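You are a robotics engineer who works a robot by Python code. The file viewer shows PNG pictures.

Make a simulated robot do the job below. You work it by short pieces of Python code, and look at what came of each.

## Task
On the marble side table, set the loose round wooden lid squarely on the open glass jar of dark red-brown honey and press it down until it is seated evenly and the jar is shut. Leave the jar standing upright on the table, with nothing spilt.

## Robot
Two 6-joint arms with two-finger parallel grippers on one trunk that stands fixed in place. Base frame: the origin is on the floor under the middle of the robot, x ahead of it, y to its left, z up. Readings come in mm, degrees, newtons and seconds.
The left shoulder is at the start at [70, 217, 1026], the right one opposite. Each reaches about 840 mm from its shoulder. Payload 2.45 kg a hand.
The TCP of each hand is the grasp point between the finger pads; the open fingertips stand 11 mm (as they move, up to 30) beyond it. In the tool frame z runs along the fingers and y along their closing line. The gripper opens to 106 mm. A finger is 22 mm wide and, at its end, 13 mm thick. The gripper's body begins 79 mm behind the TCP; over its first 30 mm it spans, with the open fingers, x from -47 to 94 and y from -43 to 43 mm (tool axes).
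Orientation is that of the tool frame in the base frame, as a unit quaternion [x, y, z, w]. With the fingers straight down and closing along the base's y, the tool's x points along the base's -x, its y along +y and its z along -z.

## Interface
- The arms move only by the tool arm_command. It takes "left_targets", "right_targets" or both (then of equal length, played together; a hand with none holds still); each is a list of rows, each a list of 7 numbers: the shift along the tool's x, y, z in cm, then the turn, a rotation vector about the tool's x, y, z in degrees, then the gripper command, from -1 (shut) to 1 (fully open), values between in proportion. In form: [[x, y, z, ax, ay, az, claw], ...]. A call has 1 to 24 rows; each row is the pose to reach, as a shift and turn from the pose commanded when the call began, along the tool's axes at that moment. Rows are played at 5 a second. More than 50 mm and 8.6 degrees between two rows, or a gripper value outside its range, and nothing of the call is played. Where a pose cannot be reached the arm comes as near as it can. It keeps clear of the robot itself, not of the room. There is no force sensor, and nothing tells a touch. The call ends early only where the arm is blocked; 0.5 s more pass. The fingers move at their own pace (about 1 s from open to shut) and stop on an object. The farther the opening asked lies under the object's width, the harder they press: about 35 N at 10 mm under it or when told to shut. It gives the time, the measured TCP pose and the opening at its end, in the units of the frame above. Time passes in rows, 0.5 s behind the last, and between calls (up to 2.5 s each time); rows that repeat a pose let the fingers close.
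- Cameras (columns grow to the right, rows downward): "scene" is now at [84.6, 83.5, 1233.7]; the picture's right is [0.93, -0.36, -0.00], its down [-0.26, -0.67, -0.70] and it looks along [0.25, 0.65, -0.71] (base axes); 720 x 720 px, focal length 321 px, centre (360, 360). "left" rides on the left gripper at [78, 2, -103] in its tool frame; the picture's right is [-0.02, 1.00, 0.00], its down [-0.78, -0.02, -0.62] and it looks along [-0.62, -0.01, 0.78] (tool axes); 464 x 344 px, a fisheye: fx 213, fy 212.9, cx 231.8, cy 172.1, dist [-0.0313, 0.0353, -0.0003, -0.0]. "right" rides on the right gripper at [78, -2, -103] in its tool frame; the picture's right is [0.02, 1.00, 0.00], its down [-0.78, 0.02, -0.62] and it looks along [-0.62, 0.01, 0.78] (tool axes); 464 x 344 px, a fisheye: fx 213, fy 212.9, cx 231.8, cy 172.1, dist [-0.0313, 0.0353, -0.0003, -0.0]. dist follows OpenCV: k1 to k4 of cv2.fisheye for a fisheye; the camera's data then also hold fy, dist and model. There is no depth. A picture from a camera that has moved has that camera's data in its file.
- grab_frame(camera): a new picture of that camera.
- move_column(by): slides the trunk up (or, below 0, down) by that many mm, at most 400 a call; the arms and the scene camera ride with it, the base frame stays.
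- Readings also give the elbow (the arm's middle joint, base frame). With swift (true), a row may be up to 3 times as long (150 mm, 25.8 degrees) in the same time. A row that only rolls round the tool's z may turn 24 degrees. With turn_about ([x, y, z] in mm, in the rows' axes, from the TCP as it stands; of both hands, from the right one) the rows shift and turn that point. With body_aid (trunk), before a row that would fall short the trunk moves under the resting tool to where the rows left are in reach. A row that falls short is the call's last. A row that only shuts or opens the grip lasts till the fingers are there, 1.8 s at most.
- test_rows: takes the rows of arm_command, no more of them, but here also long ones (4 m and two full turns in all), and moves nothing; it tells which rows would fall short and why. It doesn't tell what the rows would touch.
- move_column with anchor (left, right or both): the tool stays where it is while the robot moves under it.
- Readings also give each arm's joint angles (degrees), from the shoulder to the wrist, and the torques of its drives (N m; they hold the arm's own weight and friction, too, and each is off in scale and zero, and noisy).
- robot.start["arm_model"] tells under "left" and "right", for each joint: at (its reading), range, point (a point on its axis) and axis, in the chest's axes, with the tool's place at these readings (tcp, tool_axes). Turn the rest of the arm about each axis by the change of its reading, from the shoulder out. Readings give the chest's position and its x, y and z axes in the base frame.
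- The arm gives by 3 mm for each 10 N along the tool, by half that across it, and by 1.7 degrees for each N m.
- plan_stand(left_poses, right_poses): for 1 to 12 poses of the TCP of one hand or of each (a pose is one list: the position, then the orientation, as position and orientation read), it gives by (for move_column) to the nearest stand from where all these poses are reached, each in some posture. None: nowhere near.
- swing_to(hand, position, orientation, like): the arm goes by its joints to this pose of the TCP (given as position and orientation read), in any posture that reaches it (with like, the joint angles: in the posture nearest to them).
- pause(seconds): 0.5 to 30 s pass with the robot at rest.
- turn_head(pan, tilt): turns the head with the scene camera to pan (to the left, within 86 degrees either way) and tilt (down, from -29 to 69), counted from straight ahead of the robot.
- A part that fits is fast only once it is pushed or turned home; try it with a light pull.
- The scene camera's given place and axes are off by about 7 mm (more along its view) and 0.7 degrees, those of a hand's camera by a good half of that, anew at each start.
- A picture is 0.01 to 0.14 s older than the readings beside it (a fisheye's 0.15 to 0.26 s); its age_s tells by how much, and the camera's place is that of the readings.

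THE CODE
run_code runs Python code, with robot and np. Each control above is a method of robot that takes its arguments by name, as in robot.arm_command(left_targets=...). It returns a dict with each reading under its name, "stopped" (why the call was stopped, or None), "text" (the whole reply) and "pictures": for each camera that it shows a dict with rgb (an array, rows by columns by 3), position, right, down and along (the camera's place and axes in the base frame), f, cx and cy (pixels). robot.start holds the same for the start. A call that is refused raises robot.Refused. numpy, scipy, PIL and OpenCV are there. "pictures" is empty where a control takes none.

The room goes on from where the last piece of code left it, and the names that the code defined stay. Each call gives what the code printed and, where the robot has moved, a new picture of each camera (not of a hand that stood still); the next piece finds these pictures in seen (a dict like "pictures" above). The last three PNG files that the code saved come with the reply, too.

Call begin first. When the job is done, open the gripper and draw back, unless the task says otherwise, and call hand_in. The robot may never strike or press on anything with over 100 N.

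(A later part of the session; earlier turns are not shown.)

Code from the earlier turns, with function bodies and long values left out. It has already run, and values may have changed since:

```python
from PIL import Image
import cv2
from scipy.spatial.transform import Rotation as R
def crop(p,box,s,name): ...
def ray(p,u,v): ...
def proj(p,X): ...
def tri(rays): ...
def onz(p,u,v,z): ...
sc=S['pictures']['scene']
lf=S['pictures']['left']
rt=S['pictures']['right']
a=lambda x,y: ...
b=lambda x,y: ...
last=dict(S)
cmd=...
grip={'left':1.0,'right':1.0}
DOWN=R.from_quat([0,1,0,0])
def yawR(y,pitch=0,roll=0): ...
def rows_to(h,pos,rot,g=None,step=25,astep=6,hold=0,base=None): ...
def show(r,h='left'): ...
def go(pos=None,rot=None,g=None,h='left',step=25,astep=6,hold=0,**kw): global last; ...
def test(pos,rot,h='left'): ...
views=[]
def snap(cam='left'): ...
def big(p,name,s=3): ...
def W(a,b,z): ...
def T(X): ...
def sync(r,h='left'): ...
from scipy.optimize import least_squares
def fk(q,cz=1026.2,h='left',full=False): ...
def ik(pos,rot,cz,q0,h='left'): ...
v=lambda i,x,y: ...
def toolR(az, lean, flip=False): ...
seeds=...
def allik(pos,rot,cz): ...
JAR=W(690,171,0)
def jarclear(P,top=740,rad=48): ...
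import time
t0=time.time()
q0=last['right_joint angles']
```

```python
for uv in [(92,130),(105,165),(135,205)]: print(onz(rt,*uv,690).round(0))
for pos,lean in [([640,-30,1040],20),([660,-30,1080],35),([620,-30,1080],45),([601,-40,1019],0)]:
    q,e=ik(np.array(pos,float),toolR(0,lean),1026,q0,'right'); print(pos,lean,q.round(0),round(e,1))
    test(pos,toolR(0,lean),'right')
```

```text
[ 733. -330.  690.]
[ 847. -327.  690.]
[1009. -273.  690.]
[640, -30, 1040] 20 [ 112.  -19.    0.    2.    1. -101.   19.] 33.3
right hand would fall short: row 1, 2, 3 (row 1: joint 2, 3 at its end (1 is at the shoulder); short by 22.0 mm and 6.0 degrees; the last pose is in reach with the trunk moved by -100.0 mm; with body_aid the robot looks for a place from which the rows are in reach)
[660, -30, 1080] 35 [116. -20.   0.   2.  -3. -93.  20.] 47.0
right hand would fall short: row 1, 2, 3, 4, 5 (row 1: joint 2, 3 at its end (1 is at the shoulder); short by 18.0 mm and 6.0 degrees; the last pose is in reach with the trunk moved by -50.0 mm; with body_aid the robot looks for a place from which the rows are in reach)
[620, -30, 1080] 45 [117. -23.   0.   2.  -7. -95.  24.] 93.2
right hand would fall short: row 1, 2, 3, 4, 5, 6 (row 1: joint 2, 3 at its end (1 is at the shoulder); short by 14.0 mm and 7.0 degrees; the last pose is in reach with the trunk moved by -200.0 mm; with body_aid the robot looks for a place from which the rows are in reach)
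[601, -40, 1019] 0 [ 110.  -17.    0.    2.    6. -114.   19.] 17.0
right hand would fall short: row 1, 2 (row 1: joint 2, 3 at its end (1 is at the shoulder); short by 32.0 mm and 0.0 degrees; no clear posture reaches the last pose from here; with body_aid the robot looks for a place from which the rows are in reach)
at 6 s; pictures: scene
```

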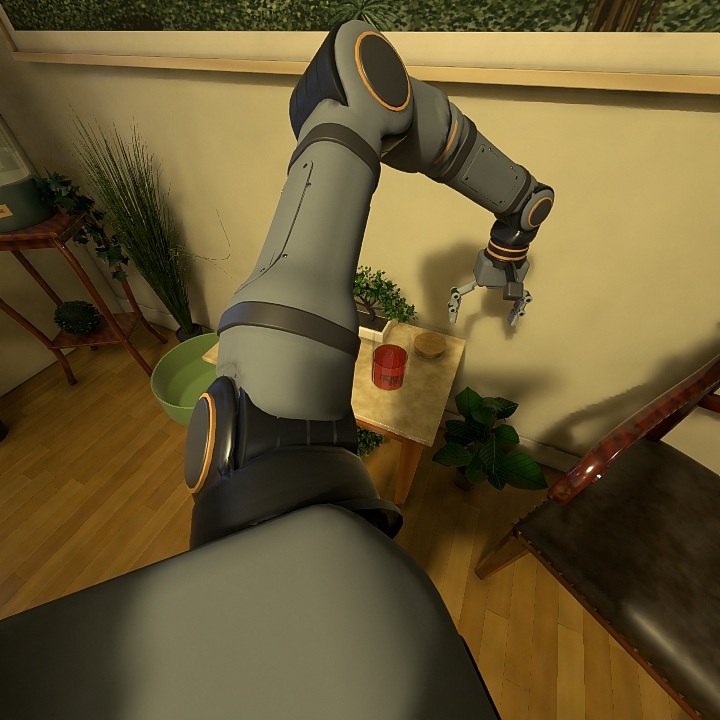

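```python
qr=[110,-14,0,20,5,-100,15]
p,Rt,P=fk(qr,1026,'right',True); print(p.round(0),Rt.round(2),P.round(0))
try:
    r=robot.swing_to(hand='right',position=[float(x) for x in p],orientation=[float(x) for x in R.from_matrix(Rt).as_quat()],like=qr); show(r,'right'); sync(r,'right'); last=r
except robot.Refused as e: print(e)
```

```text
[ 692.  -42. 1145.] [[-0.88 -0.06  0.47]
 [ 0.    0.99  0.13]
 [-0.48  0.11 -0.87]] [[  71. -148. 1026.]
 [  71. -217. 1026.]
 [ 152. -195. 1056.]
 [ 332. -145. 1153.]
 [ 427. -119. 1196.]
 [ 589.  -69. 1334.]
 [ 615.  -62. 1287.]]
t 6.8 stop None pos [695.0, -40.9, 1145.8] eul [  3.6 -28.    7.9] w 106.1 
  q [111.7, -13.9, 0.0, 17.3, 5.4, -99.1, 14.9] tq [18.78, -0.74, -3.55, 5.71, -0.18, 0.74, 0.02] elbow [328.0, -144.9, 1162.7] chest [3.7, 1.5, 1026.5]
at 7 s; pictures: scene, right
```

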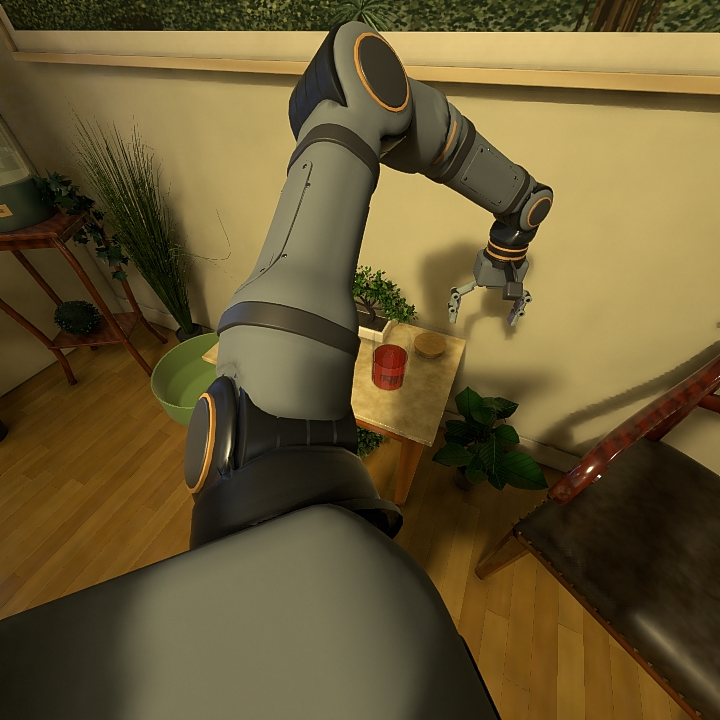

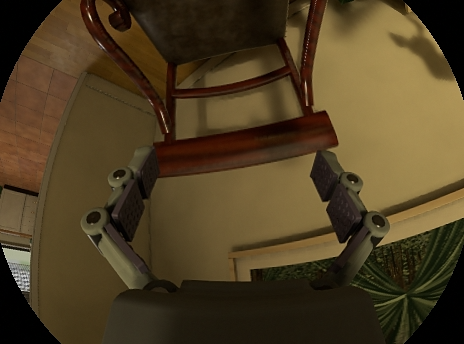

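```python
q=last['left_joint angles']
for cz in (1026,960,900,840,780,740,700):
    q,e=ik(cmd['left'][0],cmd['left'][1],cz,q); print(cz,q.round(0),round(e,1))
def go(pos=None,rot=None,g=None,h='left',step=25,astep=6,hold=0,check=True,**kw):
    global last
    pos=cmd[h][0] if pos is None else np.array(pos,float); rot=cmd[h][1] if rot is None else rot
    rows=rows_to(h,pos,rot,g,step,astep,hold)
    if check:
        t=robot.test_rows(**{h+'_targets':rows})['text']
        if 'every row is in reach' not in t: raise RuntimeError(t)
    r=robot.arm_command(**{h+'_targets':rows},**kw)
    last=r
    if g is not None: grip[h]=g
    err=np.array(r[h+'_position'])-pos
    show(r,h); print('  T',T(r[h+'_position']),'err',T(err),'rot err',(R.from_quat(r[h+'_orientation'])*rot.inv()).as_rotvec(degrees=True).round(2))
    if r['stopped'] or np.linalg.norm(err)>12:
        print(r['text']); sync(r,h); raise RuntimeError('short')
    cmd[h]=[pos,rot]
    return r
r=robot.move_column(by=-240,anchor='left'); last=r; show(r); print(r['text'])
```

```text
1026 [-34. 135.   0.  83. 138. -62.  59.] 0.0
960 [-27. 137.   0.  81. 140. -70.  58.] 0.0
900 [-24. 140.   0.  76. 143. -78.  56.] 0.0
840 [-22. 144.   0.  69. 147. -86.  53.] 0.0
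780 [-22. 147.   0.  60. 150. -93.  49.] 6.2
740 [-20. 147.   0.  56. 152. -97.  48.] 21.1
700 [ -18.  147.    0.   52.  153. -100.   46.] 37.8
t 10.5 stop None pos [500.7, 477.9, 833.8] eul [65.2  0.2 -0.1] w 105.9 
  q [-21.4, 144.9, 0.0, 67.0, 147.7, -87.8, 52.1] tq [12.11, 8.09, 1.14, -5.39, 0.2, -0.01, 0.14] elbow [187.2, 384.7, 1040.7] chest [2.3, 0.7, 825.2]
clock: 10.5
left_position: [500.7, 477.9, 833.8]
left_orientation: [-0.539, 0.843, 0.0, -0.002]
left_width: 105.9
left_joint angles: [-21.4, 144.9, 0.0, 67.0, 147.7, -87.8, 52.1]
left_joint torques: [12.11, 8.09, 1.14, -5.39, 0.2, -0.01, 0.14]
left_elbow: [187.2, 384.7, 1040.7]
left hand out of reach, approached as far as the arm can: row 1
right_position: [693.3, -42.0, 942.8]
right_orientation: [-0.014, 0.968, 0.06, 0.243]
right_width: 106.1
right_joint angles: [110.7, -13.9, 0.0, 19.0, 5.1, -99.8, 14.9]
right_joint torques: [18.74, -0.72, -2.8, 6.74, -0.19, 0.66, -0.06]
right_elbow: [330.8, -144.8, 955.2]
trunk travel left (down, up): [-297.0, 643.0]
chest position: [2.3, 0.7, 825.2]
chest axes: [[1.0, 0.0, -0.0035], [0.0, 1.0, -0.0015], [0.0035, 0.0015, 1.0]]
head pan, tilt: [69.0, 45.5]
at 11 s; pictures: scene, right
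```

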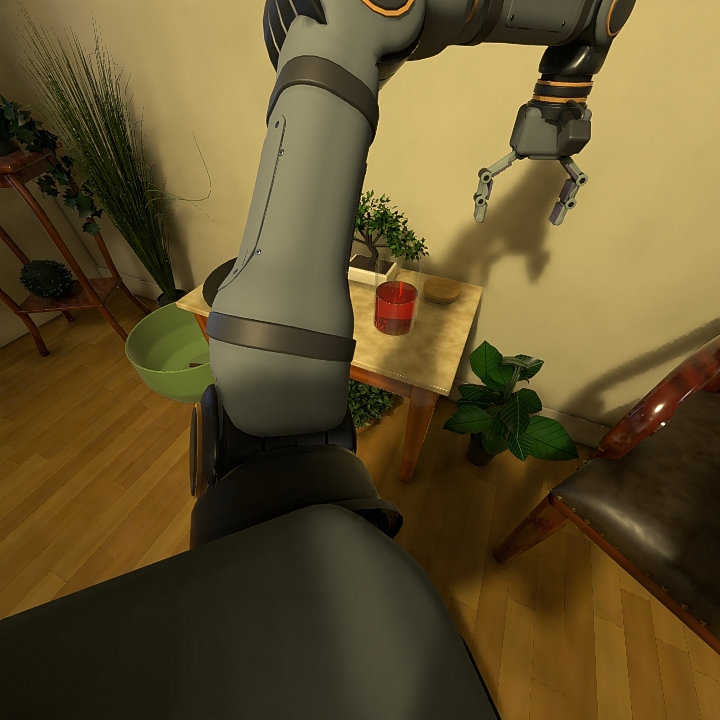

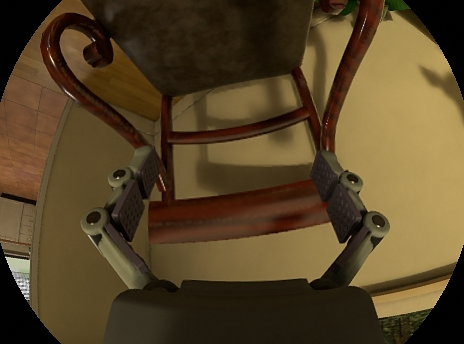

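```python
sync(last)
sc2=seen['scene']; sviews=[sc,sc2]
crop(sc2,(350,210,490,350),7,'a.png')
def path(pos,rot,n=6,cz=None,frm=None,q=None,pr=True):
    cz=cz or last['chest position'][2]; q=last['left_joint angles'] if q is None else q
    p0,r0=frm or cmd['left']; rv=(r0.inv()*rot).as_rotvec(); ok=True
    for i in range(1,n+1):
        q,e=ik(p0+(np.array(pos)-p0)*i/n,r0*R.from_rotvec(rv*i/n),cz,q)
        P=fk(q,cz,full=True)[2]
        if pr and (i==n or e>1): print('  ',i,q.round(0),round(e,1),'elb',T(P[3]).round(0),'wr',T(P[5]).round(0),'clr',jarclear(P).round(0))
        ok&=e<1
    return ok,q
for pos,rot in [(W(700,100,830),toolR(75,0)),(W(720,171,830),toolR(45,-10)),(W(690,60,790),toolR(110,10)),(W(740,171,830),toolR(45,0))]:
    print(T(pos)); path(pos,rot)
```

```text
[700. 100. 830.]
   6 [ -8. 127.   0.  69. 128. -95.  59.] 0.0 elb [ 408.  232. 1001.] wr [ 700.  100. 1047.] clr 253.0
[720. 171. 830.]
   6 [ -24.  128.    0.   42.  135. -108.    9.] 0.0 elb [441. 198. 979.] wr [ 758.  171. 1044.] clr 250.0
[690.  60. 790.]
   6 [-12. 132.   0.  81. 124. -87. 104.] 0.0 elb [ 408.  210. 1016.] wr [ 674.   26. 1004.] clr 228.0
[740. 171. 830.]
   6 [-15. 125.   0.  51. 127. -98.  14.] 0.0 elb [427. 224. 983.] wr [ 740.  171. 1047.] clr 252.0
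at 11 s; pictures: a.png
```

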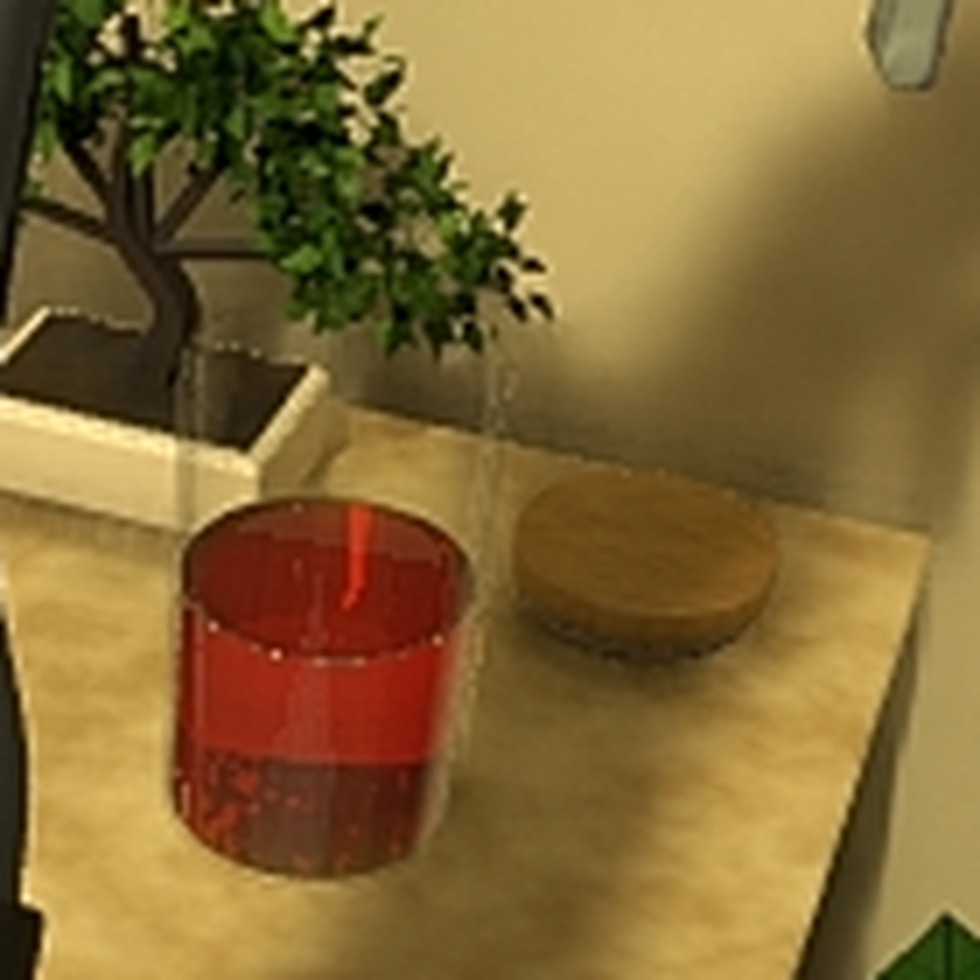

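```python
def settle_snap():
    robot.pause(seconds=0.5); return snap()
go(W(700,100,840),toolR(75,0)); p=settle_snap(); big(p,'a.png')
go(W(740,171,830),toolR(45,0)); p=settle_snap(); big(p,'b.png')
go(W(720,171,830),toolR(45,-10)); p=settle_snap(); big(p,'c.png')
print(len(views))
```

```text
t 12.7 stop None pos [424.8, 563.2, 840.2] eul [74.8  0.1  0.1] w 105.9 
  q [-7.4, 128.7, 0.0, 68.5, 128.9, -96.0, 58.0] tq [8.61, 12.15, 1.18, -4.04, 0.26, -0.15, 0.08] elbow [123.3, 449.4, 1007.3] chest [2.0, 1.0, 825.3]
  T [698.6  97.9 840.2] err [-1.4 -2.1  0.2] rot err [ 0.09  0.07 -0.21]
t 15.0 stop None pos [402.6, 643.9, 831.2] eul [44.8  0.1 -0. ] w 105.9 
  q [-14.2, 125.1, 0.0, 51.9, 126.5, -98.5, 14.1] tq [9.06, 12.9, 1.17, -3.21, 0.16, -0.01, 0.17] elbow [142.1, 458.5, 985.2] chest [2.0, 1.1, 825.3]
  T [740.  170.6 831.2] err [-0.  -0.4  1.2] rot err [-0.04  0.11 -0.18]
t 16.5 stop None pos [389.2, 629.6, 830.9] eul [45.3  6.9 -6.8] w 105.9 
  q [-22.6, 127.6, 0.0, 43.6, 134.0, -107.5, 9.8] tq [9.24, 13.12, 1.23, -4.06, 0.21, -0.33, 0.1] elbow [167.4, 453.4, 981.3] chest [2.0, 1.2, 825.3]
  T [720.4 170.  830.9] err [ 0.4 -1.   0.9] rot err [ 0.24 -0.22 -0.16]
7
at 17 s; pictures: scene, left, a.png, b.png, c.png
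```

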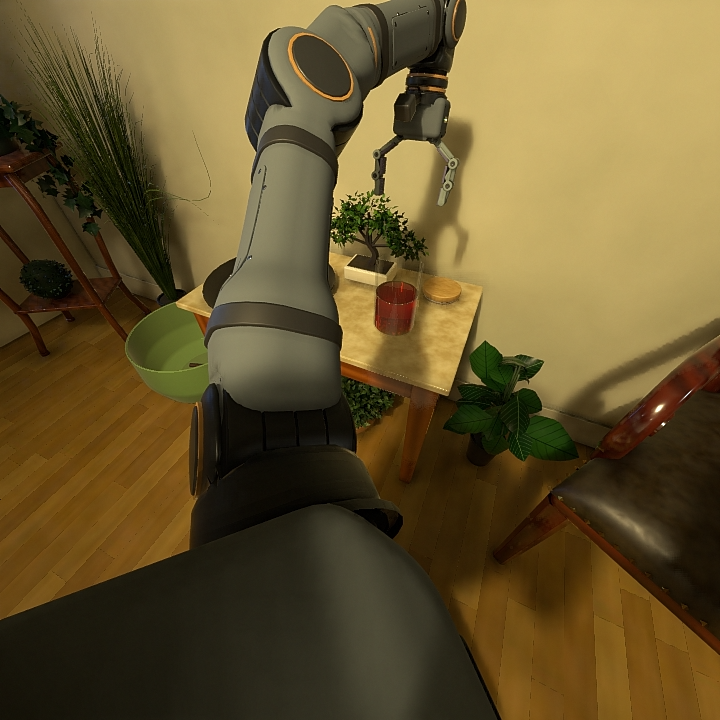

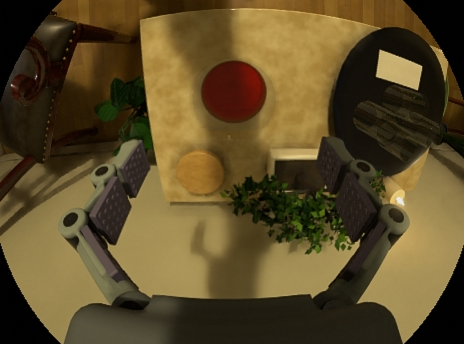

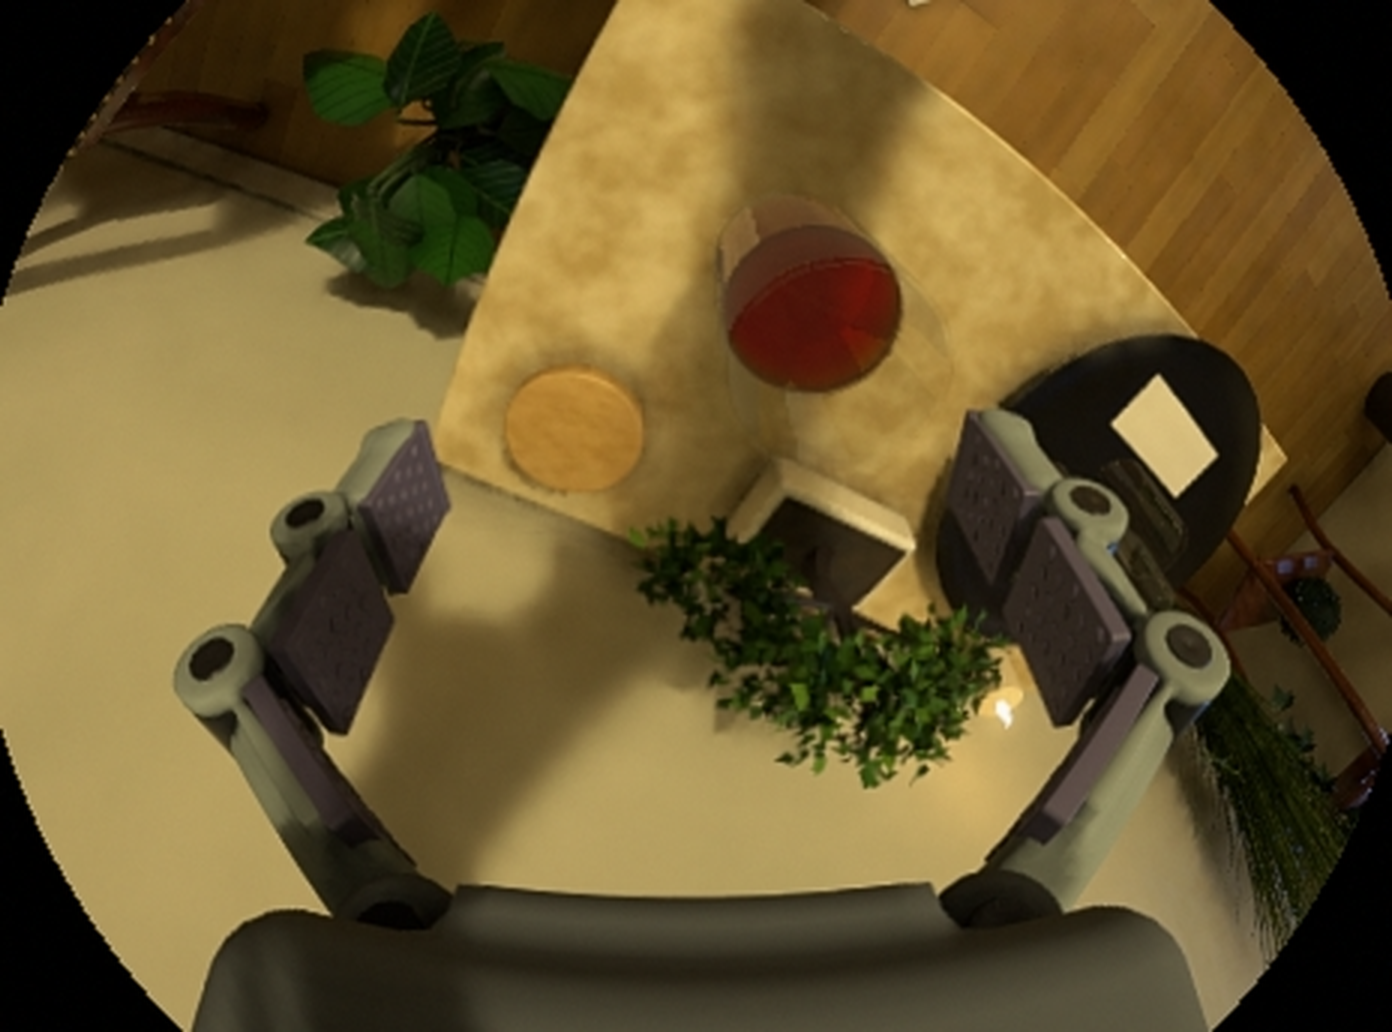

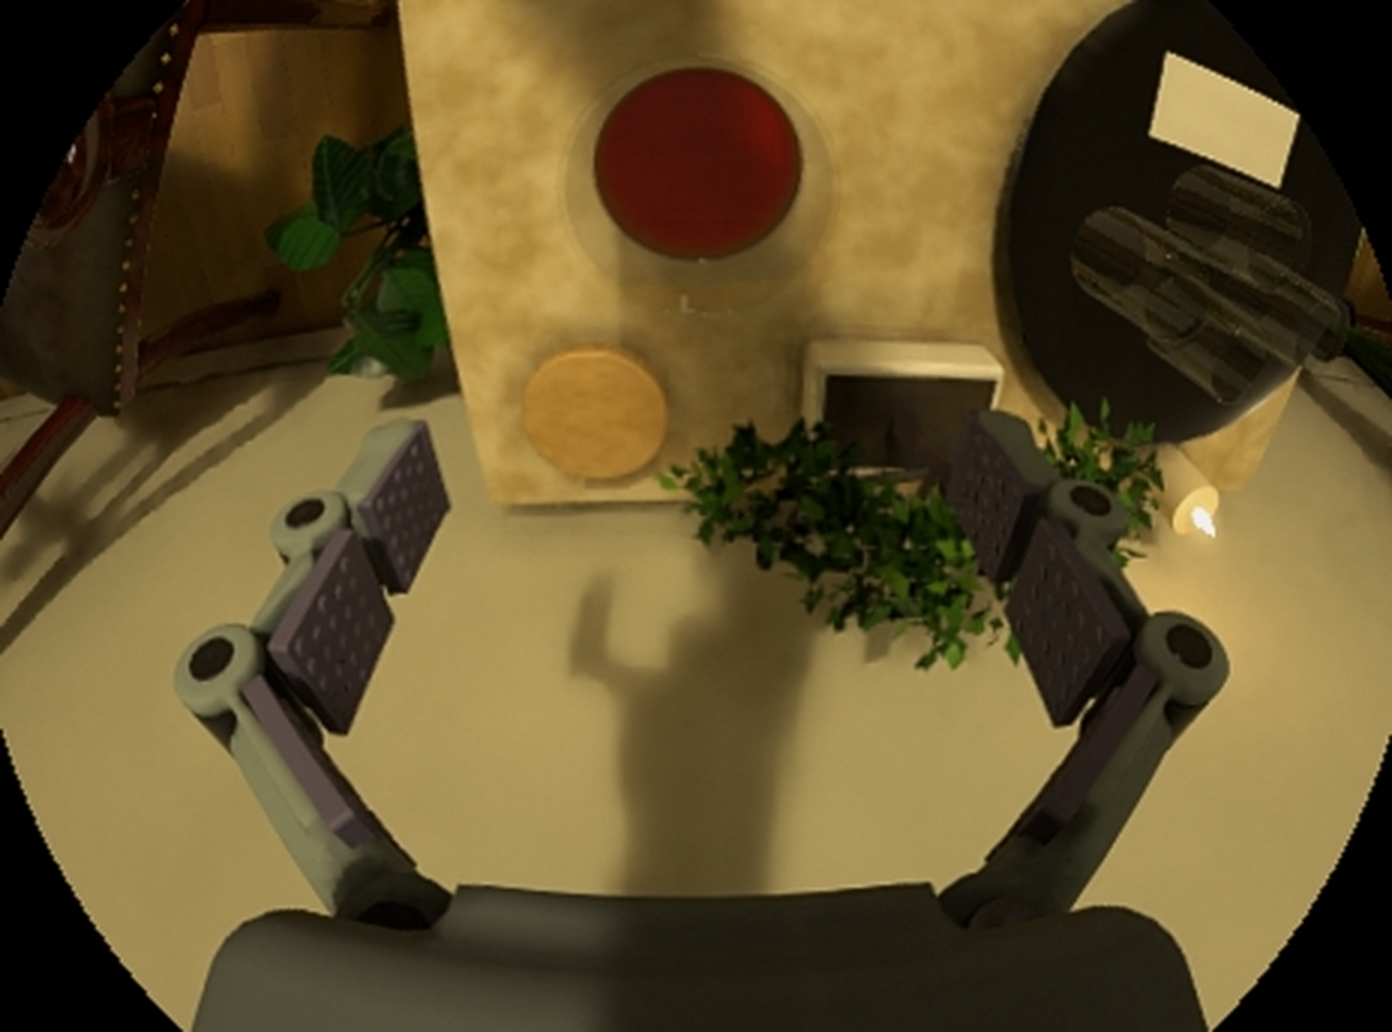

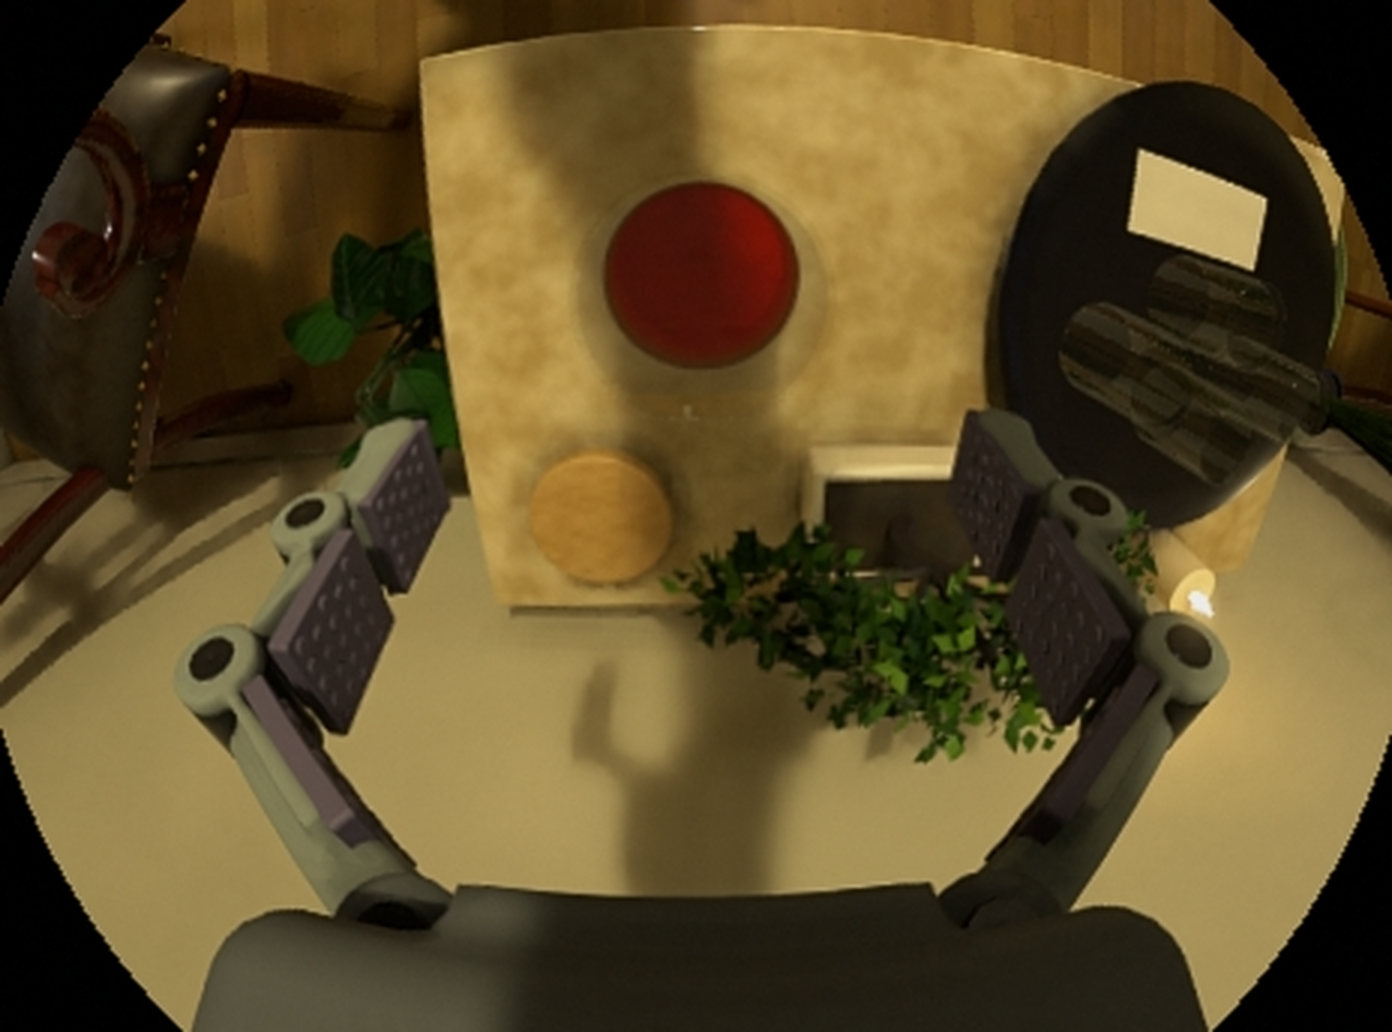

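```python
from scipy.ndimage import map_coordinates, gaussian_filter
def corr(p,d):
    M=np.array([p['right'],p['down'],p['along']]).T
    U,_,Vt=np.linalg.svd(M); M=U@Vt
    M2=M@R.from_rotvec(np.radians(d[3:6])).as_matrix()
    q=dict(p); q['position']=np.array(p['position'])+M@d[:3]; q['right'],q['down'],q['along']=M2.T
    return q
F3={ # 3x picture coords
'cfar':{1:(590,478),2:(587,501),3:(606,538),4:(437,460),5:(494,503),6:(497,605),0:((250+312/5)*3,795/5*3)},
'cnear':{2:(527,14),3:(789,9),6:(420,61)},
'c1':{1:(1173,102),2:(1167,127),3:(1256,364),4:(1159,374),5:(1167,51),6:(1139,148)},
'c2':{1:(1283,152),2:(1277,175),3:(1309,425),4:(1218,455),5:(1299,115),6:(1267,200)},
'c3':{1:(1267,215),2:(1259,237),3:(1276,469),4:(1175,498),5:(1281,187),6:(1255,270)},
'c4':{1:(1157,170),2:(1150,196),3:(1217,415),4:(1112,425),5:(1149,135),6:(1128,230)},
'soil1':{0:((250+570/5)*3,405/5*3),1:(893,370),2:(885,398),4:(790,496),5:(824,376),6:(824,479)},
'soil2':{0:((250+724/5)*3,278/5*3),1:(1028,374),2:(1020,403),4:(905,552),5:(998,381)},
}
def circ(c,r,n=72,a=None):
    a=np.linspace(0,2*np.pi,n,endpoint=False) if a is None else a
    return np.array(c)+r*np.c_[np.cos(a),np.sin(a),0*a]
def edges(p,c,r,chan,sign,span=4,thr=0,amask=None):
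    im=gaussian_filter(chan(p['rgb'].astype(float)),0.6)
    a=np.linspace(0,2*np.pi,72,endpoint=False)
    uv=proj(p,circ(c,r,a=a)); uv2=proj(p,circ(c,r,a=a+.01)); t=uv2-uv; t/=np.linalg.norm(t,axis=1)[:,None]
    n=np.c_[t[:,1],-t[:,0]]; n*=np.sign(((uv-proj(p,c))*n).sum(1))[:,None]
    s=np.arange(-span,span+.01,.1); out=[]
    for i in range(len(a)):
        if amask is not None and not amask(a[i]): continue
        pts=uv[i]+s[:,None]*n[i]
        pr=np.mean([map_coordinates(im,[pts[:,1]+k*t[i,1],pts[:,0]+k*t[i,0]],order=3,prefilter=False) for k in(-1,0,1)],0)
        g=sign*np.gradient(pr,s); j=g.argmax()
        if 2<j<len(s)-3 and g[j]>thr: out.append(pts[j])
    return np.array(out)
def rays_many(p,uv):
    if p.get('model')=='fisheye':
        x=(uv[:,0]-p['cx'])/p['f']; y=(uv[:,1]-p['cy'])/p['fy']; td=np.hypot(x,y)+1e-12; k=p['dist']; t=td.copy()
        for _ in range(6):
            t=t-(t*(1+k[0]*t**2+k[1]*t**4+k[2]*t**6)-td)/(1+3*k[0]*t**2+5*k[1]*t**4+7*k[2]*t**6)
        d=np.c_[x/td*np.sin(t),y/td*np.sin(t),np.cos(t)]
    else:
        d=np.c_[(uv[:,0]-p['cx'])/p['f'],(uv[:,1]-p['cy'])/p['f'],np.ones(len(uv))]; d/=np.linalg.norm(d,axis=1)[:,None]
    return d@np.array([p['right'],p['down'],p['along']])
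def circres(p,uv,c,r):
    d=rays_many(p,uv); o=p['position']; s=(c[2]-o[2])/d[:,2]; X=o+d*s[:,None]
    return (np.linalg.norm(X[:,:2]-c[:2],axis=1)-r)/np.abs(s)*p['f']
def faraway(p,c,w=100):
    a0=np.arctan2(c[1]-p['position'][1],c[0]-p['position'][0])
    return lambda a:abs((a-a0+np.pi)%(2*np.pi)-np.pi)<np.radians(w)
green=lambda im:im[...,1]
sat=lambda im:100*(im[...,0]-im[...,1])/(im[...,0]+im[...,1]+1)
H=np.r_[W(690,171,655),42.];L=np.r_[W(877,101,542),48.];dl=np.zeros(6)
PT={k:tri([v(i,*xy) for i,xy in o.items()])[0] for k,o in F3.items()}
def bundle(EH,EL):
    global H,L,dl,PT
    ks=list(F3)
    def f(x):
        cs=[corr(p,x[:6]) for p in views]; res=[x[:3]/3,x[3:6]/.4]
        for j,k in enumerate(ks):
            for i,xy in F3[k].items(): res.append((proj(cs[i],x[14+3*j:17+3*j])[0]-(np.array(xy)/3-.5))/.5)
        for i,e in EH.items():
            if len(e): res.append(circres(cs[i],e,x[6:9],x[9])/1.2)
        for i,e in EL.items():
            if len(e): res.append(circres(cs[i],e,x[10:13],x[13])/2)
        return np.concatenate(res)
    s=least_squares(f,np.r_[dl,H,L,np.concatenate([PT[k] for k in ks])],loss='soft_l1')
    x=s.x;dl=x[:6];H=x[6:10];L=x[10:14];PT={k:x[14+3*j:17+3*j] for j,k in enumerate(ks)}
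    return s
def getedges(span,ids=None):
    EH={};EL={}
    for i,p in enumerate(views):
        if ids is not None and i not in ids: continue
        c=corr(p,dl)
        if i!=3: EH[i]=edges(c,H[:3],H[3],green,1,span,5,None if i in(5,6) else faraway(c,H))
        EL[i]=edges(c,L[:3],L[3],sat,-1,span,.5,faraway(c,L,110))
    return EH,EL
for span in (6,4,3):
    EH,EL=getedges(span); s=bundle(EH,EL)
    print(dl.round(2),'H',T(H[:3]),H[3].round(1),'L',T(L[:3]),L[3].round(1),np.sqrt(np.mean(s.fun**2)))
print({k:T(x) for k,x in PT.items()})
for i in EH: r_=circres(corr(views[i],dl),EH[i],H[:3],H[3]); print('H',i,len(r_),r_.mean().round(2),r_.std().round(2))
for i in EL: r_=circres(corr(views[i],dl),EL[i],L[:3],L[3]); print('L',i,len(r_),r_.mean().round(2),r_.std().round(2))
```

```text
[-0.91 -1.5  10.96 -0.85  0.17  0.09] H [707.6 172.8 629.8] 46.5 L [886.1 100.1 549.7] 52.8 0.6034009965543835
[-0.73 -1.04 12.85 -0.75  0.29  0.05] H [708.7 173.4 627.8] 46.7 L [887.5 101.1 548.9] 52.5 0.6168547846675301
[-0.71 -1.13 12.8  -0.76  0.29  0.04] H [708.6 173.4 627.8] 46.7 L [887.7 101.1 548.6] 52.6 0.6156037306425132
{'cfar': array([971. ,   5.8, 532. ]), 'cnear': array([558.5,  -3.3, 521.7]), 'c1': array([604. , 481.2, 534.2]), 'c2': array([613. , 625.5, 532. ]), 'c3': array([673. , 619.7, 535.9]), 'c4': array([664.5, 482.3, 528. ]), 'soil1': array([836.7, 246.1, 588.1]), 'soil2': array([846. , 369.7, 570.7])}
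H 0 40 0.02 0.35
H 1 40 -0.15 0.37
H 2 40 -0.3 0.33
H 4 40 0.1 0.46
H 5 72 0.05 0.39
H 6 72 0.1 0.31
L 0 44 0.05 0.83
L 1 44 0.3 0.56
L 2 44 -0.34 0.48
L 3 43 -1.3 0.8
L 4 44 0.55 0.7
L 5 42 0.14 0.71
L 6 42 0.43 0.69
at 17 s; pictures: none, as the robot has not moved
```

```python
def fitc(obs,x0):
    f=lambda x:np.concatenate([circres(p,uv,x[:3],x[3]) for p,uv in obs])
    s=least_squares(f,x0,loss='soft_l1'); return s.x,np.sqrt(np.mean(s.fun**2))
u3=lambda l:np.array(l,float)/3-.5
rimobs={5:u3([(562,190),(833,190),(700,55),(700,316),(600,92),(795,92)]),6:u3([(576,292),(833,292),(700,420),(610,385),(800,380)]),4:u3([(952,360),(730,380),(800,262),(880,262),(850,468)])}
x,e=fitc([(corr(views[i],dl),o) for i,o in rimobs.items()],np.r_[H[:2],700,50]); print(T(x[:3]),x[3],e); RIM=x
def overlay(p,items,box,s,name,gain=1,plain=False):
    im=np.array(Image.fromarray(p['rgb']).crop(box).resize(((box[2]-box[0])*s,(box[3]-box[1])*s),Image.BICUBIC)).astype(float)
    if gain!=1:
        bl=gaussian_filter(im,(3*s,3*s,0)); im=bl+(im-bl)*gain
    im=np.ascontiguousarray(im.clip(0,255).astype(np.uint8))
    for X,col in items:
        for u_,v_ in (proj(p,X)-box[:2]+.5)*s-.5: cv2.circle(im,(int(round(u_)),int(round(v_))),1,col,-1)
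    Image.fromarray(im).save(name)
it=[(circ(RIM[:3],RIM[3],36),(0,255,255)),(circ(H[:3],H[3],36),(0,255,0)),(circ(L[:3],L[3],36),(0,0,255))]
overlay(corr(views[4],dl),it,(150,50,340,180),6,'a.png',3)
overlay(corr(views[5],dl),it,(160,5,300,170),6,'b.png',3)
overlay(sc2,it,(350,230,490,350),7,'c.png',2)
```

```text
[708.2 173.2 695.4] 48.93490076304742 0.7421765618488084
at 17 s; pictures: a.png, b.png, c.png
```

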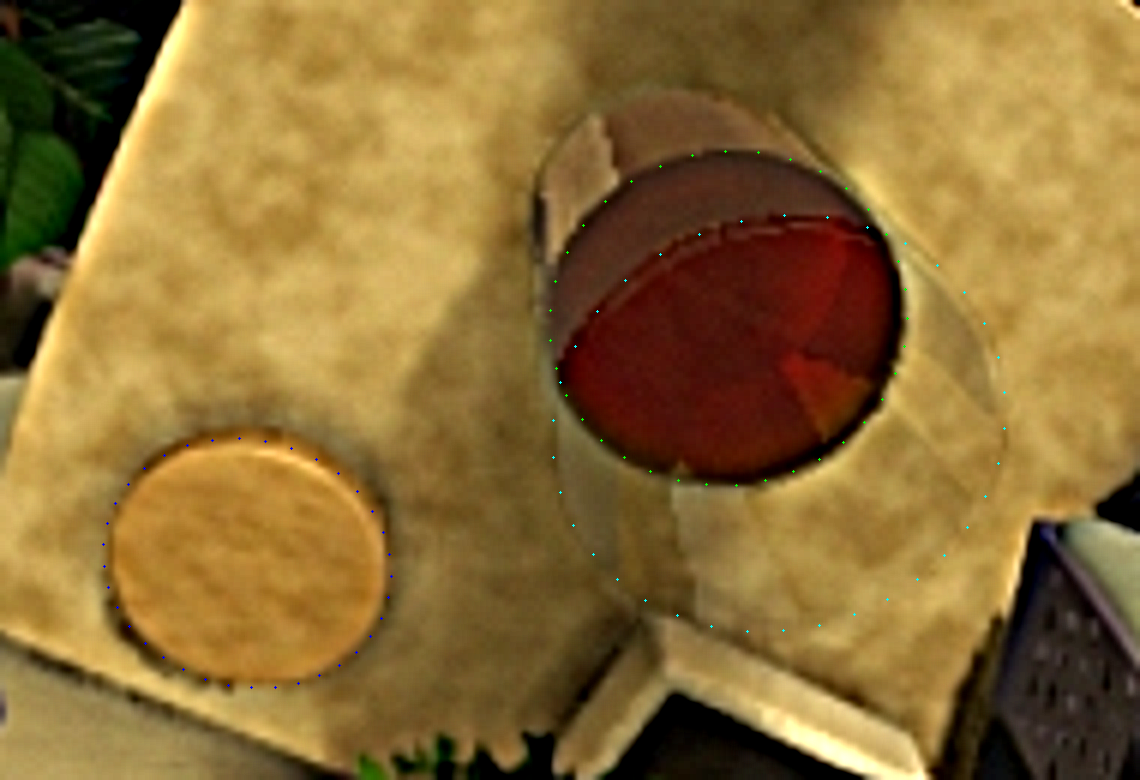

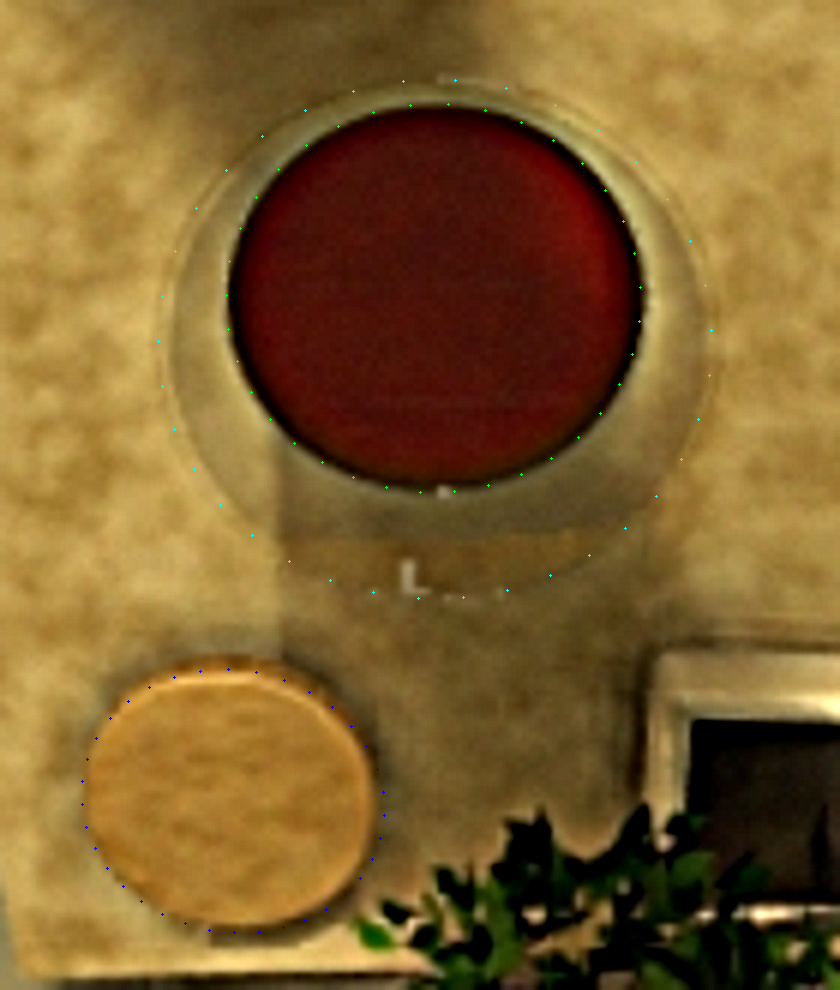

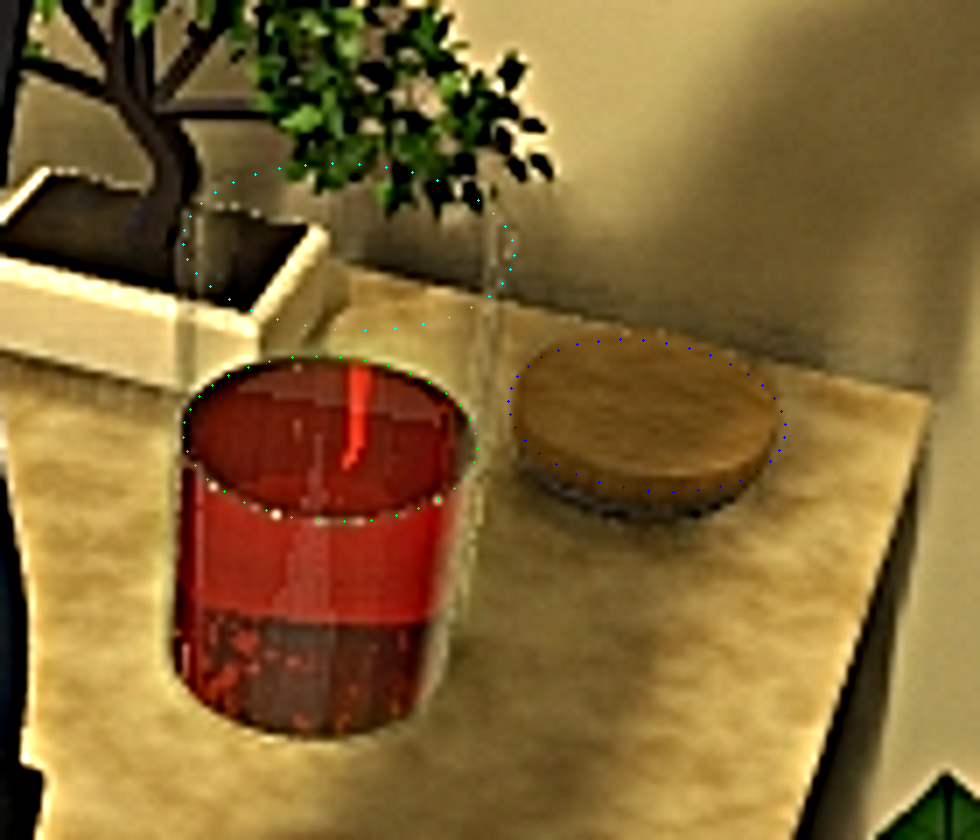

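```python
vc=lambda i,x,y:ray(corr(views[i],dl),x/3-.5,y/3-.5)
X,e=tri([vc(1,768,452),vc(2,760,485),vc(3,845,597),vc(4,628,537),vc(5,661,481),vc(6,664,583)]); print('bonsai tip',T(X),e)
JAR=W(708.5,173.3,0)
def jarclear(P,top=700,rad=50):
    pts=np.vstack([np.linspace(P[1],P[3],20),np.linspace(P[3],P[5],30),np.linspace(P[5],P[6],5)])
    dr=np.maximum(np.linalg.norm(pts[:,:2]-JAR[:2],axis=1)-rad,0); dz=np.maximum(pts[:,2]-top,0)
    return np.hypot(dr,dz).min()
for az,lean in [(60,20),(60,25),(70,25),(75,25),(75,30),(85,30),(90,30),(90,35),(100,35)]:
  for cz in [700,740,780,825]:
    q,e=ik(W(888,101,553),toolR(az,lean),cz,[-55,135,0,45,130,-50,60]); P=fk(q,cz,full=True)[2]
    cam=W(888,101,553)+toolR(az,lean).apply([78,0,-103])
    if e<1: print(az,lean,cz,q.round(0),'elb',T(P[3]).round(0),'wr',T(P[5]).round(0),'clr',jarclear(P).round(0),'cam',T(cam).round(0),(np.linalg.norm((cam-JAR)[:2])-50).round(0))
```

```text
bonsai tip [872.3 149.8 644.5] [1.0, 0.7, 1.0, 3.4, 1.0, 1.1]
60 20 700 [-63. 135.   0.  28. 153. -64.  24.] elb [494. 108. 770.] wr [816.  82. 757.] clr 70.0 cam [783.  73. 623.] 75.0
60 20 740 [-66. 135.   0.  31. 154. -59.  24.] elb [496. 108. 799.] wr [816.  82. 757.] clr 78.0 cam [783.  73. 623.] 75.0
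60 25 700 [-53. 133.   0.  43. 140. -54.  32.] elb [484. 129. 800.] wr [799.  77. 750.] clr 71.0 cam [778.  71. 613.] 73.0
60 25 740 [-57. 133.   0.  44. 141. -50.  33.] elb [489. 126. 826.] wr [799.  77. 750.] clr 77.0 cam [778.  71. 613.] 73.0
60 25 780 [-62. 133.   0.  44. 144. -45.  33.] elb [494. 120. 848.] wr [799.  77. 750.] clr 81.0 cam [778.  71. 613.] 73.0
70 25 700 [-57. 136.   0.  38. 140. -58.  42.] elb [488. 112. 792.] wr [805.  62. 750.] clr 78.0 cam [784.  53. 613.] 93.0
70 25 740 [-61. 135.   0.  40. 141. -54.  44.] elb [492. 110. 818.] wr [805.  62. 750.] clr 84.0 cam [784.  53. 613.] 93.0
70 25 780 [-66. 135.   0.  40. 144. -49.  44.] elb [496. 105. 840.] wr [804.  62. 750.] clr 89.0 cam [784.  53. 613.] 93.0
75 25 700 [-60. 137.   0.  35. 141. -61.  47.] elb [490. 102. 784.] wr [808.  55. 750.] clr 81.0 cam [789.  44. 613.] 102.0
75 25 740 [-64. 137.   0.  37. 142. -56.  48.] elb [494. 101. 810.] wr [808.  55. 750.] clr 87.0 cam [789.  44. 613.] 102.0
75 30 700 [-54. 136.   0.  45. 129. -55.  56.] elb [484. 114. 804.] wr [794.  47. 741.] clr 82.0 cam [785.  42. 603.] 102.0
75 30 740 [-58. 136.   0.  46. 130. -50.  58.] elb [489. 111. 828.] wr [794.  47. 741.] clr 87.0 cam [785.  42. 603.] 102.0
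75 30 780 [-64. 136.   0.  45. 132. -46.  59.] elb [494. 104. 849.] wr [794.  47. 741.] clr 92.0 cam [785.  42. 603.] 102.0
85 30 700 [-61. 139.   0.  37. 134. -61.  62.] elb [490.  91. 785.] wr [805.  31. 741.] clr 91.0 cam [797.  24. 603.] 123.0
85 30 740 [-65. 139.   0.  38. 135. -57.  64.] elb [494.  89. 810.] wr [805.  31. 741.] clr 97.0 cam [797.  24. 603.] 123.0
90 30 700 [-66. 141.   0.  30. 137. -65.  65.] elb [493.  79. 768.] wr [811.  24. 741.] clr 95.0 cam [804.  17. 603.] 133.0
90 35 700 [-61. 141.   0.  39. 127. -60.  73.] elb [489.  83. 786.] wr [800.  13. 731.] clr 100.0 cam [801.  14. 593.] 134.0
90 35 740 [-65. 141.   0.  39. 128. -57.  75.] elb [493.  80. 810.] wr [800.  13. 731.] clr 105.0 cam [801.  14. 593.] 134.0
at 17 s; pictures: none, as the robot has not moved
```

```python
RG=toolR(80,30); AX=RG.apply([0,0,1]); G=W(888,101,553)
A1=W(780,100,790)
ok,q=path(A1,RG); print(ok)
ok,q=path(A1,RG,cz=720,frm=(A1,RG),q=q,n=1)
A2=G-AX*130; print(T(A2))
ok,q=path(A2,RG,cz=720,frm=(A1,RG),q=q)
ok,q=path(G,RG,cz=720,frm=(A2,RG),q=q)
ok,q=path(G+[0,0,30],RG,cz=720,frm=(G,RG),q=q)
for z in (790,730,700):
    ok,q=path(JAR+[0,0,z],RG,cz=720,frm=(A1,RG),q=q)
```

```text
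6 [-14. 129.   0.  79. 101. -74.  78.] 0.0 elb [ 419.  212. 1001.] wr [691.  38. 978.] clr 241.0
True
   1 [-15. 140.   0.  65. 114. -81.  65.] 0.0 elb [402. 176. 931.] wr [691.  38. 978.] clr 241.0
[834.8  63.7 665.6]
   6 [-36. 140.   0.  59. 120. -66.  69.] 0.0 elb [449. 126. 889.] wr [746.   2. 854.] clr 158.0
   6 [-59. 138.   0.  42. 131. -55.  61.] 0.0 elb [489. 102. 809.] wr [799.  39. 741.] clr 90.0
   6 [-56. 138.   0.  41. 131. -59.  59.] 0.0 elb [485. 103. 819.] wr [799.  39. 771.] clr 108.0
   6 [ 16. 119.   0.  87.  88. -99.  70.] 0.0 elb [379. 296. 866.] wr [620. 111. 978.] clr 232.0
   6 [  32.   93.    0.   95.   63. -115.   70.] 2.6 elb [425. 301. 750.] wr [622. 109. 919.] clr 174.0
   6 [  29.   91.    0.   94.   61. -115.   71.] 13.6 elb [430. 296. 738.] wr [634. 100. 894.] clr 149.0
at 17 s; pictures: none, as the robot has not moved
```

```python
for az,lean in [(80,30),(100,30),(120,30),(140,30),(160,30),(20,30),(0,30),(80,25),(110,25),(80,0)]:
  for cz in [620,670,720,780,860]:
    q,e=ik(JAR+[0,0,712],toolR(az,lean),cz,[0,125,0,80,90,-90,az]); P=fk(q,cz,full=True)[2]
    if e<1: print(az,lean,cz,q.round(0),'elb',T(P[3]).round(0),'wr',T(P[5]).round(0),'clr',jarclear(P).round(0))
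```

```text
80 30 620 [ 14. 124.   0.  84.  94. -97.  68.] elb [370. 285. 790.] wr [620. 111. 900.] clr 155.0
80 30 670 [  21.  110.    0.   91.   80. -104.   72.] elb [394. 308. 776.] wr [620. 111. 900.] clr 155.0
100 30 620 [  2. 132.   0.  76. 100. -99.  84.] elb [376. 244. 820.] wr [646.  84. 900.] clr 155.0
100 30 670 [   6.  123.    0.   84.   92. -100.   90.] elb [389. 270. 836.] wr [646.  84. 900.] clr 155.0
100 30 720 [  10.  112.    0.   91.   82. -103.   94.] elb [405. 291. 836.] wr [646.  84. 900.] clr 155.0
120 30 620 [ -10.  137.    0.   65.  107. -104.   97.] elb [393. 200. 830.] wr [680.  68. 900.] clr 155.0
120 30 670 [  -7.  131.    0.   74.  102. -102.  104.] elb [399. 224. 860.] wr [680.  68. 900.] clr 155.0
120 30 720 [  -6.  124.    0.   81.   97. -101.  110.] elb [409. 244. 885.] wr [680.  68. 900.] clr 155.0
120 30 780 [  -5.  116.    0.   86.   89. -100.  115.] elb [422. 263. 908.] wr [680.  68. 900.] clr 155.0
120 30 860 [ -9. 107.   0.  90.  81. -97. 121.] elb [434. 275. 940.] wr [680.  68. 900.] clr 155.0
140 30 620 [ -22.  140.    0.   50.  114. -111.  107.] elb [418. 158. 822.] wr [718.  65. 900.] clr 155.0
140 30 670 [ -19.  136.    0.   61.  111. -107.  115.] elb [419. 183. 862.] wr [718.  65. 900.] clr 155.0
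140 30 720 [ -18.  131.    0.   68.  108. -103.  121.] elb [424. 201. 896.] wr [718.  65. 900.] clr 155.0
140 30 780 [-19. 125.   0.  74. 105. -99. 127.] elb [434. 216. 934.] wr [718.  65. 900.] clr 155.0
140 30 860 [-24. 120.   0.  79. 102. -92. 133.] elb [448. 222. 985.] wr [718.  65. 900.] clr 155.0
160 30 670 [ -31.  138.    0.   44.  120. -114.  124.] elb [443. 145. 844.] wr [754.  75. 900.] clr 155.0
160 30 720 [ -29.  134.    0.   53.  119. -109.  131.] elb [444. 166. 886.] wr [754.  75. 900.] clr 155.0
160 30 780 [ -30.  130.    0.   61.  117. -103.  137.] elb [450. 180. 931.] wr [754.  75. 900.] clr 155.0
160 30 860 [-35. 126.   0.  66. 117. -94. 142.] elb [462. 184. 986.] wr [754.  75. 900.] clr 155.0
20 30 620 [  47.   96.    0.   82.   84. -107.    6.] elb [409. 315. 665.] wr [610. 219. 900.] clr 155.0
0 30 620 [  39.  103.    0.   73.  100. -102.  -16.] elb [395. 321. 691.] wr [632. 250. 900.] clr 155.0
80 25 620 [ 10. 126.   0.  78. 100. -97.  65.] elb [371. 275. 798.] wr [633. 121. 909.] clr 160.0
80 25 670 [  17.  114.    0.   87.   88. -101.   70.] elb [390. 301. 794.] wr [633. 121. 909.] clr 160.0
110 25 620 [  -4.  134.    0.   67.  108. -102.   89.] elb [386. 222. 826.] wr [670.  90. 909.] clr 160.0
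110 25 670 [  -1.  127.    0.   76.  101. -101.   95.] elb [393. 248. 850.] wr [670.  90. 909.] clr 160.0
110 25 720 [   2.  119.    0.   83.   94. -101.  100.] elb [405. 271. 864.] wr [670.  90. 909.] clr 160.0
110 25 780 [   6.  106.    0.   89.   81. -104.  105.] elb [420. 291. 863.] wr [670.  90. 909.] clr 160.0
80 0 620 [ -12.  132.    0.   45.  130. -108.   46.] elb [410. 209. 809.] wr [708. 173. 929.] clr 174.0
80 0 670 [  -5.  125.    0.   58.  123. -104.   53.] elb [406. 245. 837.] wr [708. 173. 929.] clr 174.0
80 0 720 [   2.  116.    0.   66.  114. -102.   59.] elb [410. 274. 853.] wr [708. 173. 929.] clr 174.0
80 0 780 [  11.  102.    0.   74.   98. -104.   64.] elb [421. 297. 846.] wr [708. 173. 929.] clr 174.0
at 17 s; pictures: none, as the robot has not moved
```

```python
go(W(780,100,810),RG); settle_snap()
r=robot.move_column(by=-105,anchor='left'); last=r; show(r)
sync(r)
go(A1,RG); p=settle_snap(); big(p,'a.png')
go(A2,RG,step=20); p=settle_snap(); big(p,'b.png'); print(len(views))
```

```text
t 19.4 stop None pos [481.9, 621.5, 810.3] eul [81.3 -5.  29.6] w 105.9 
  q [-13.3, 131.3, 0.0, 77.9, 103.5, -75.8, 76.0] tq [11.1, 10.49, 1.09, -4.2, -0.57, 0.24, 0.1] elbow [143.6, 438.8, 1008.8] chest [2.1, 1.0, 825.3]
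  T [780.2  98.7 810.3] err [ 0.2 -1.3  0.3] rot err [-0.05 -0.    0.  ]
t 22.3 stop None pos [482.3, 621.0, 810.9] eul [81.2 -5.2 29.5] w 105.9 
  q [-15.9, 141.7, 0.0, 61.1, 116.7, -82.7, 62.3] tq [10.63, 10.26, 1.25, -5.45, -0.38, 0.23, 0.1] elbow [163.9, 401.2, 936.5] chest [2.9, 2.7, 720.2]
t 23.0 stop None pos [479.4, 622.8, 790.2] eul [81.2 -5.4 29.6] w 105.9 
  q [-14.4, 139.4, 0.0, 65.7, 113.7, -81.1, 65.4] tq [11.23, 9.43, 1.36, -4.9, -0.47, 0.26, 0.13] elbow [154.8, 411.0, 929.5] chest [2.9, 2.6, 720.1]
  T [779.4 101.4 790.2] err [-0.6  1.4  0.2] rot err [-0.05 -0.26 -0.32]
t 25.6 stop None pos [544.4, 636.5, 664.8] eul [81.3 -4.9 30. ] w 105.9 
  q [-34.8, 139.9, 0.0, 60.4, 118.6, -66.3, 69.9] tq [14.38, 8.56, 1.18, -5.62, -0.5, 0.31, 0.11] elbow [223.8, 408.8, 888.7] chest [3.1, 2.7, 720.1]
  T [835.   65.1 664.8] err [ 0.3  1.4 -0.8] rot err [0.38 0.04 0.02]
10
at 26 s; pictures: scene, right, left, a.png, b.png
```

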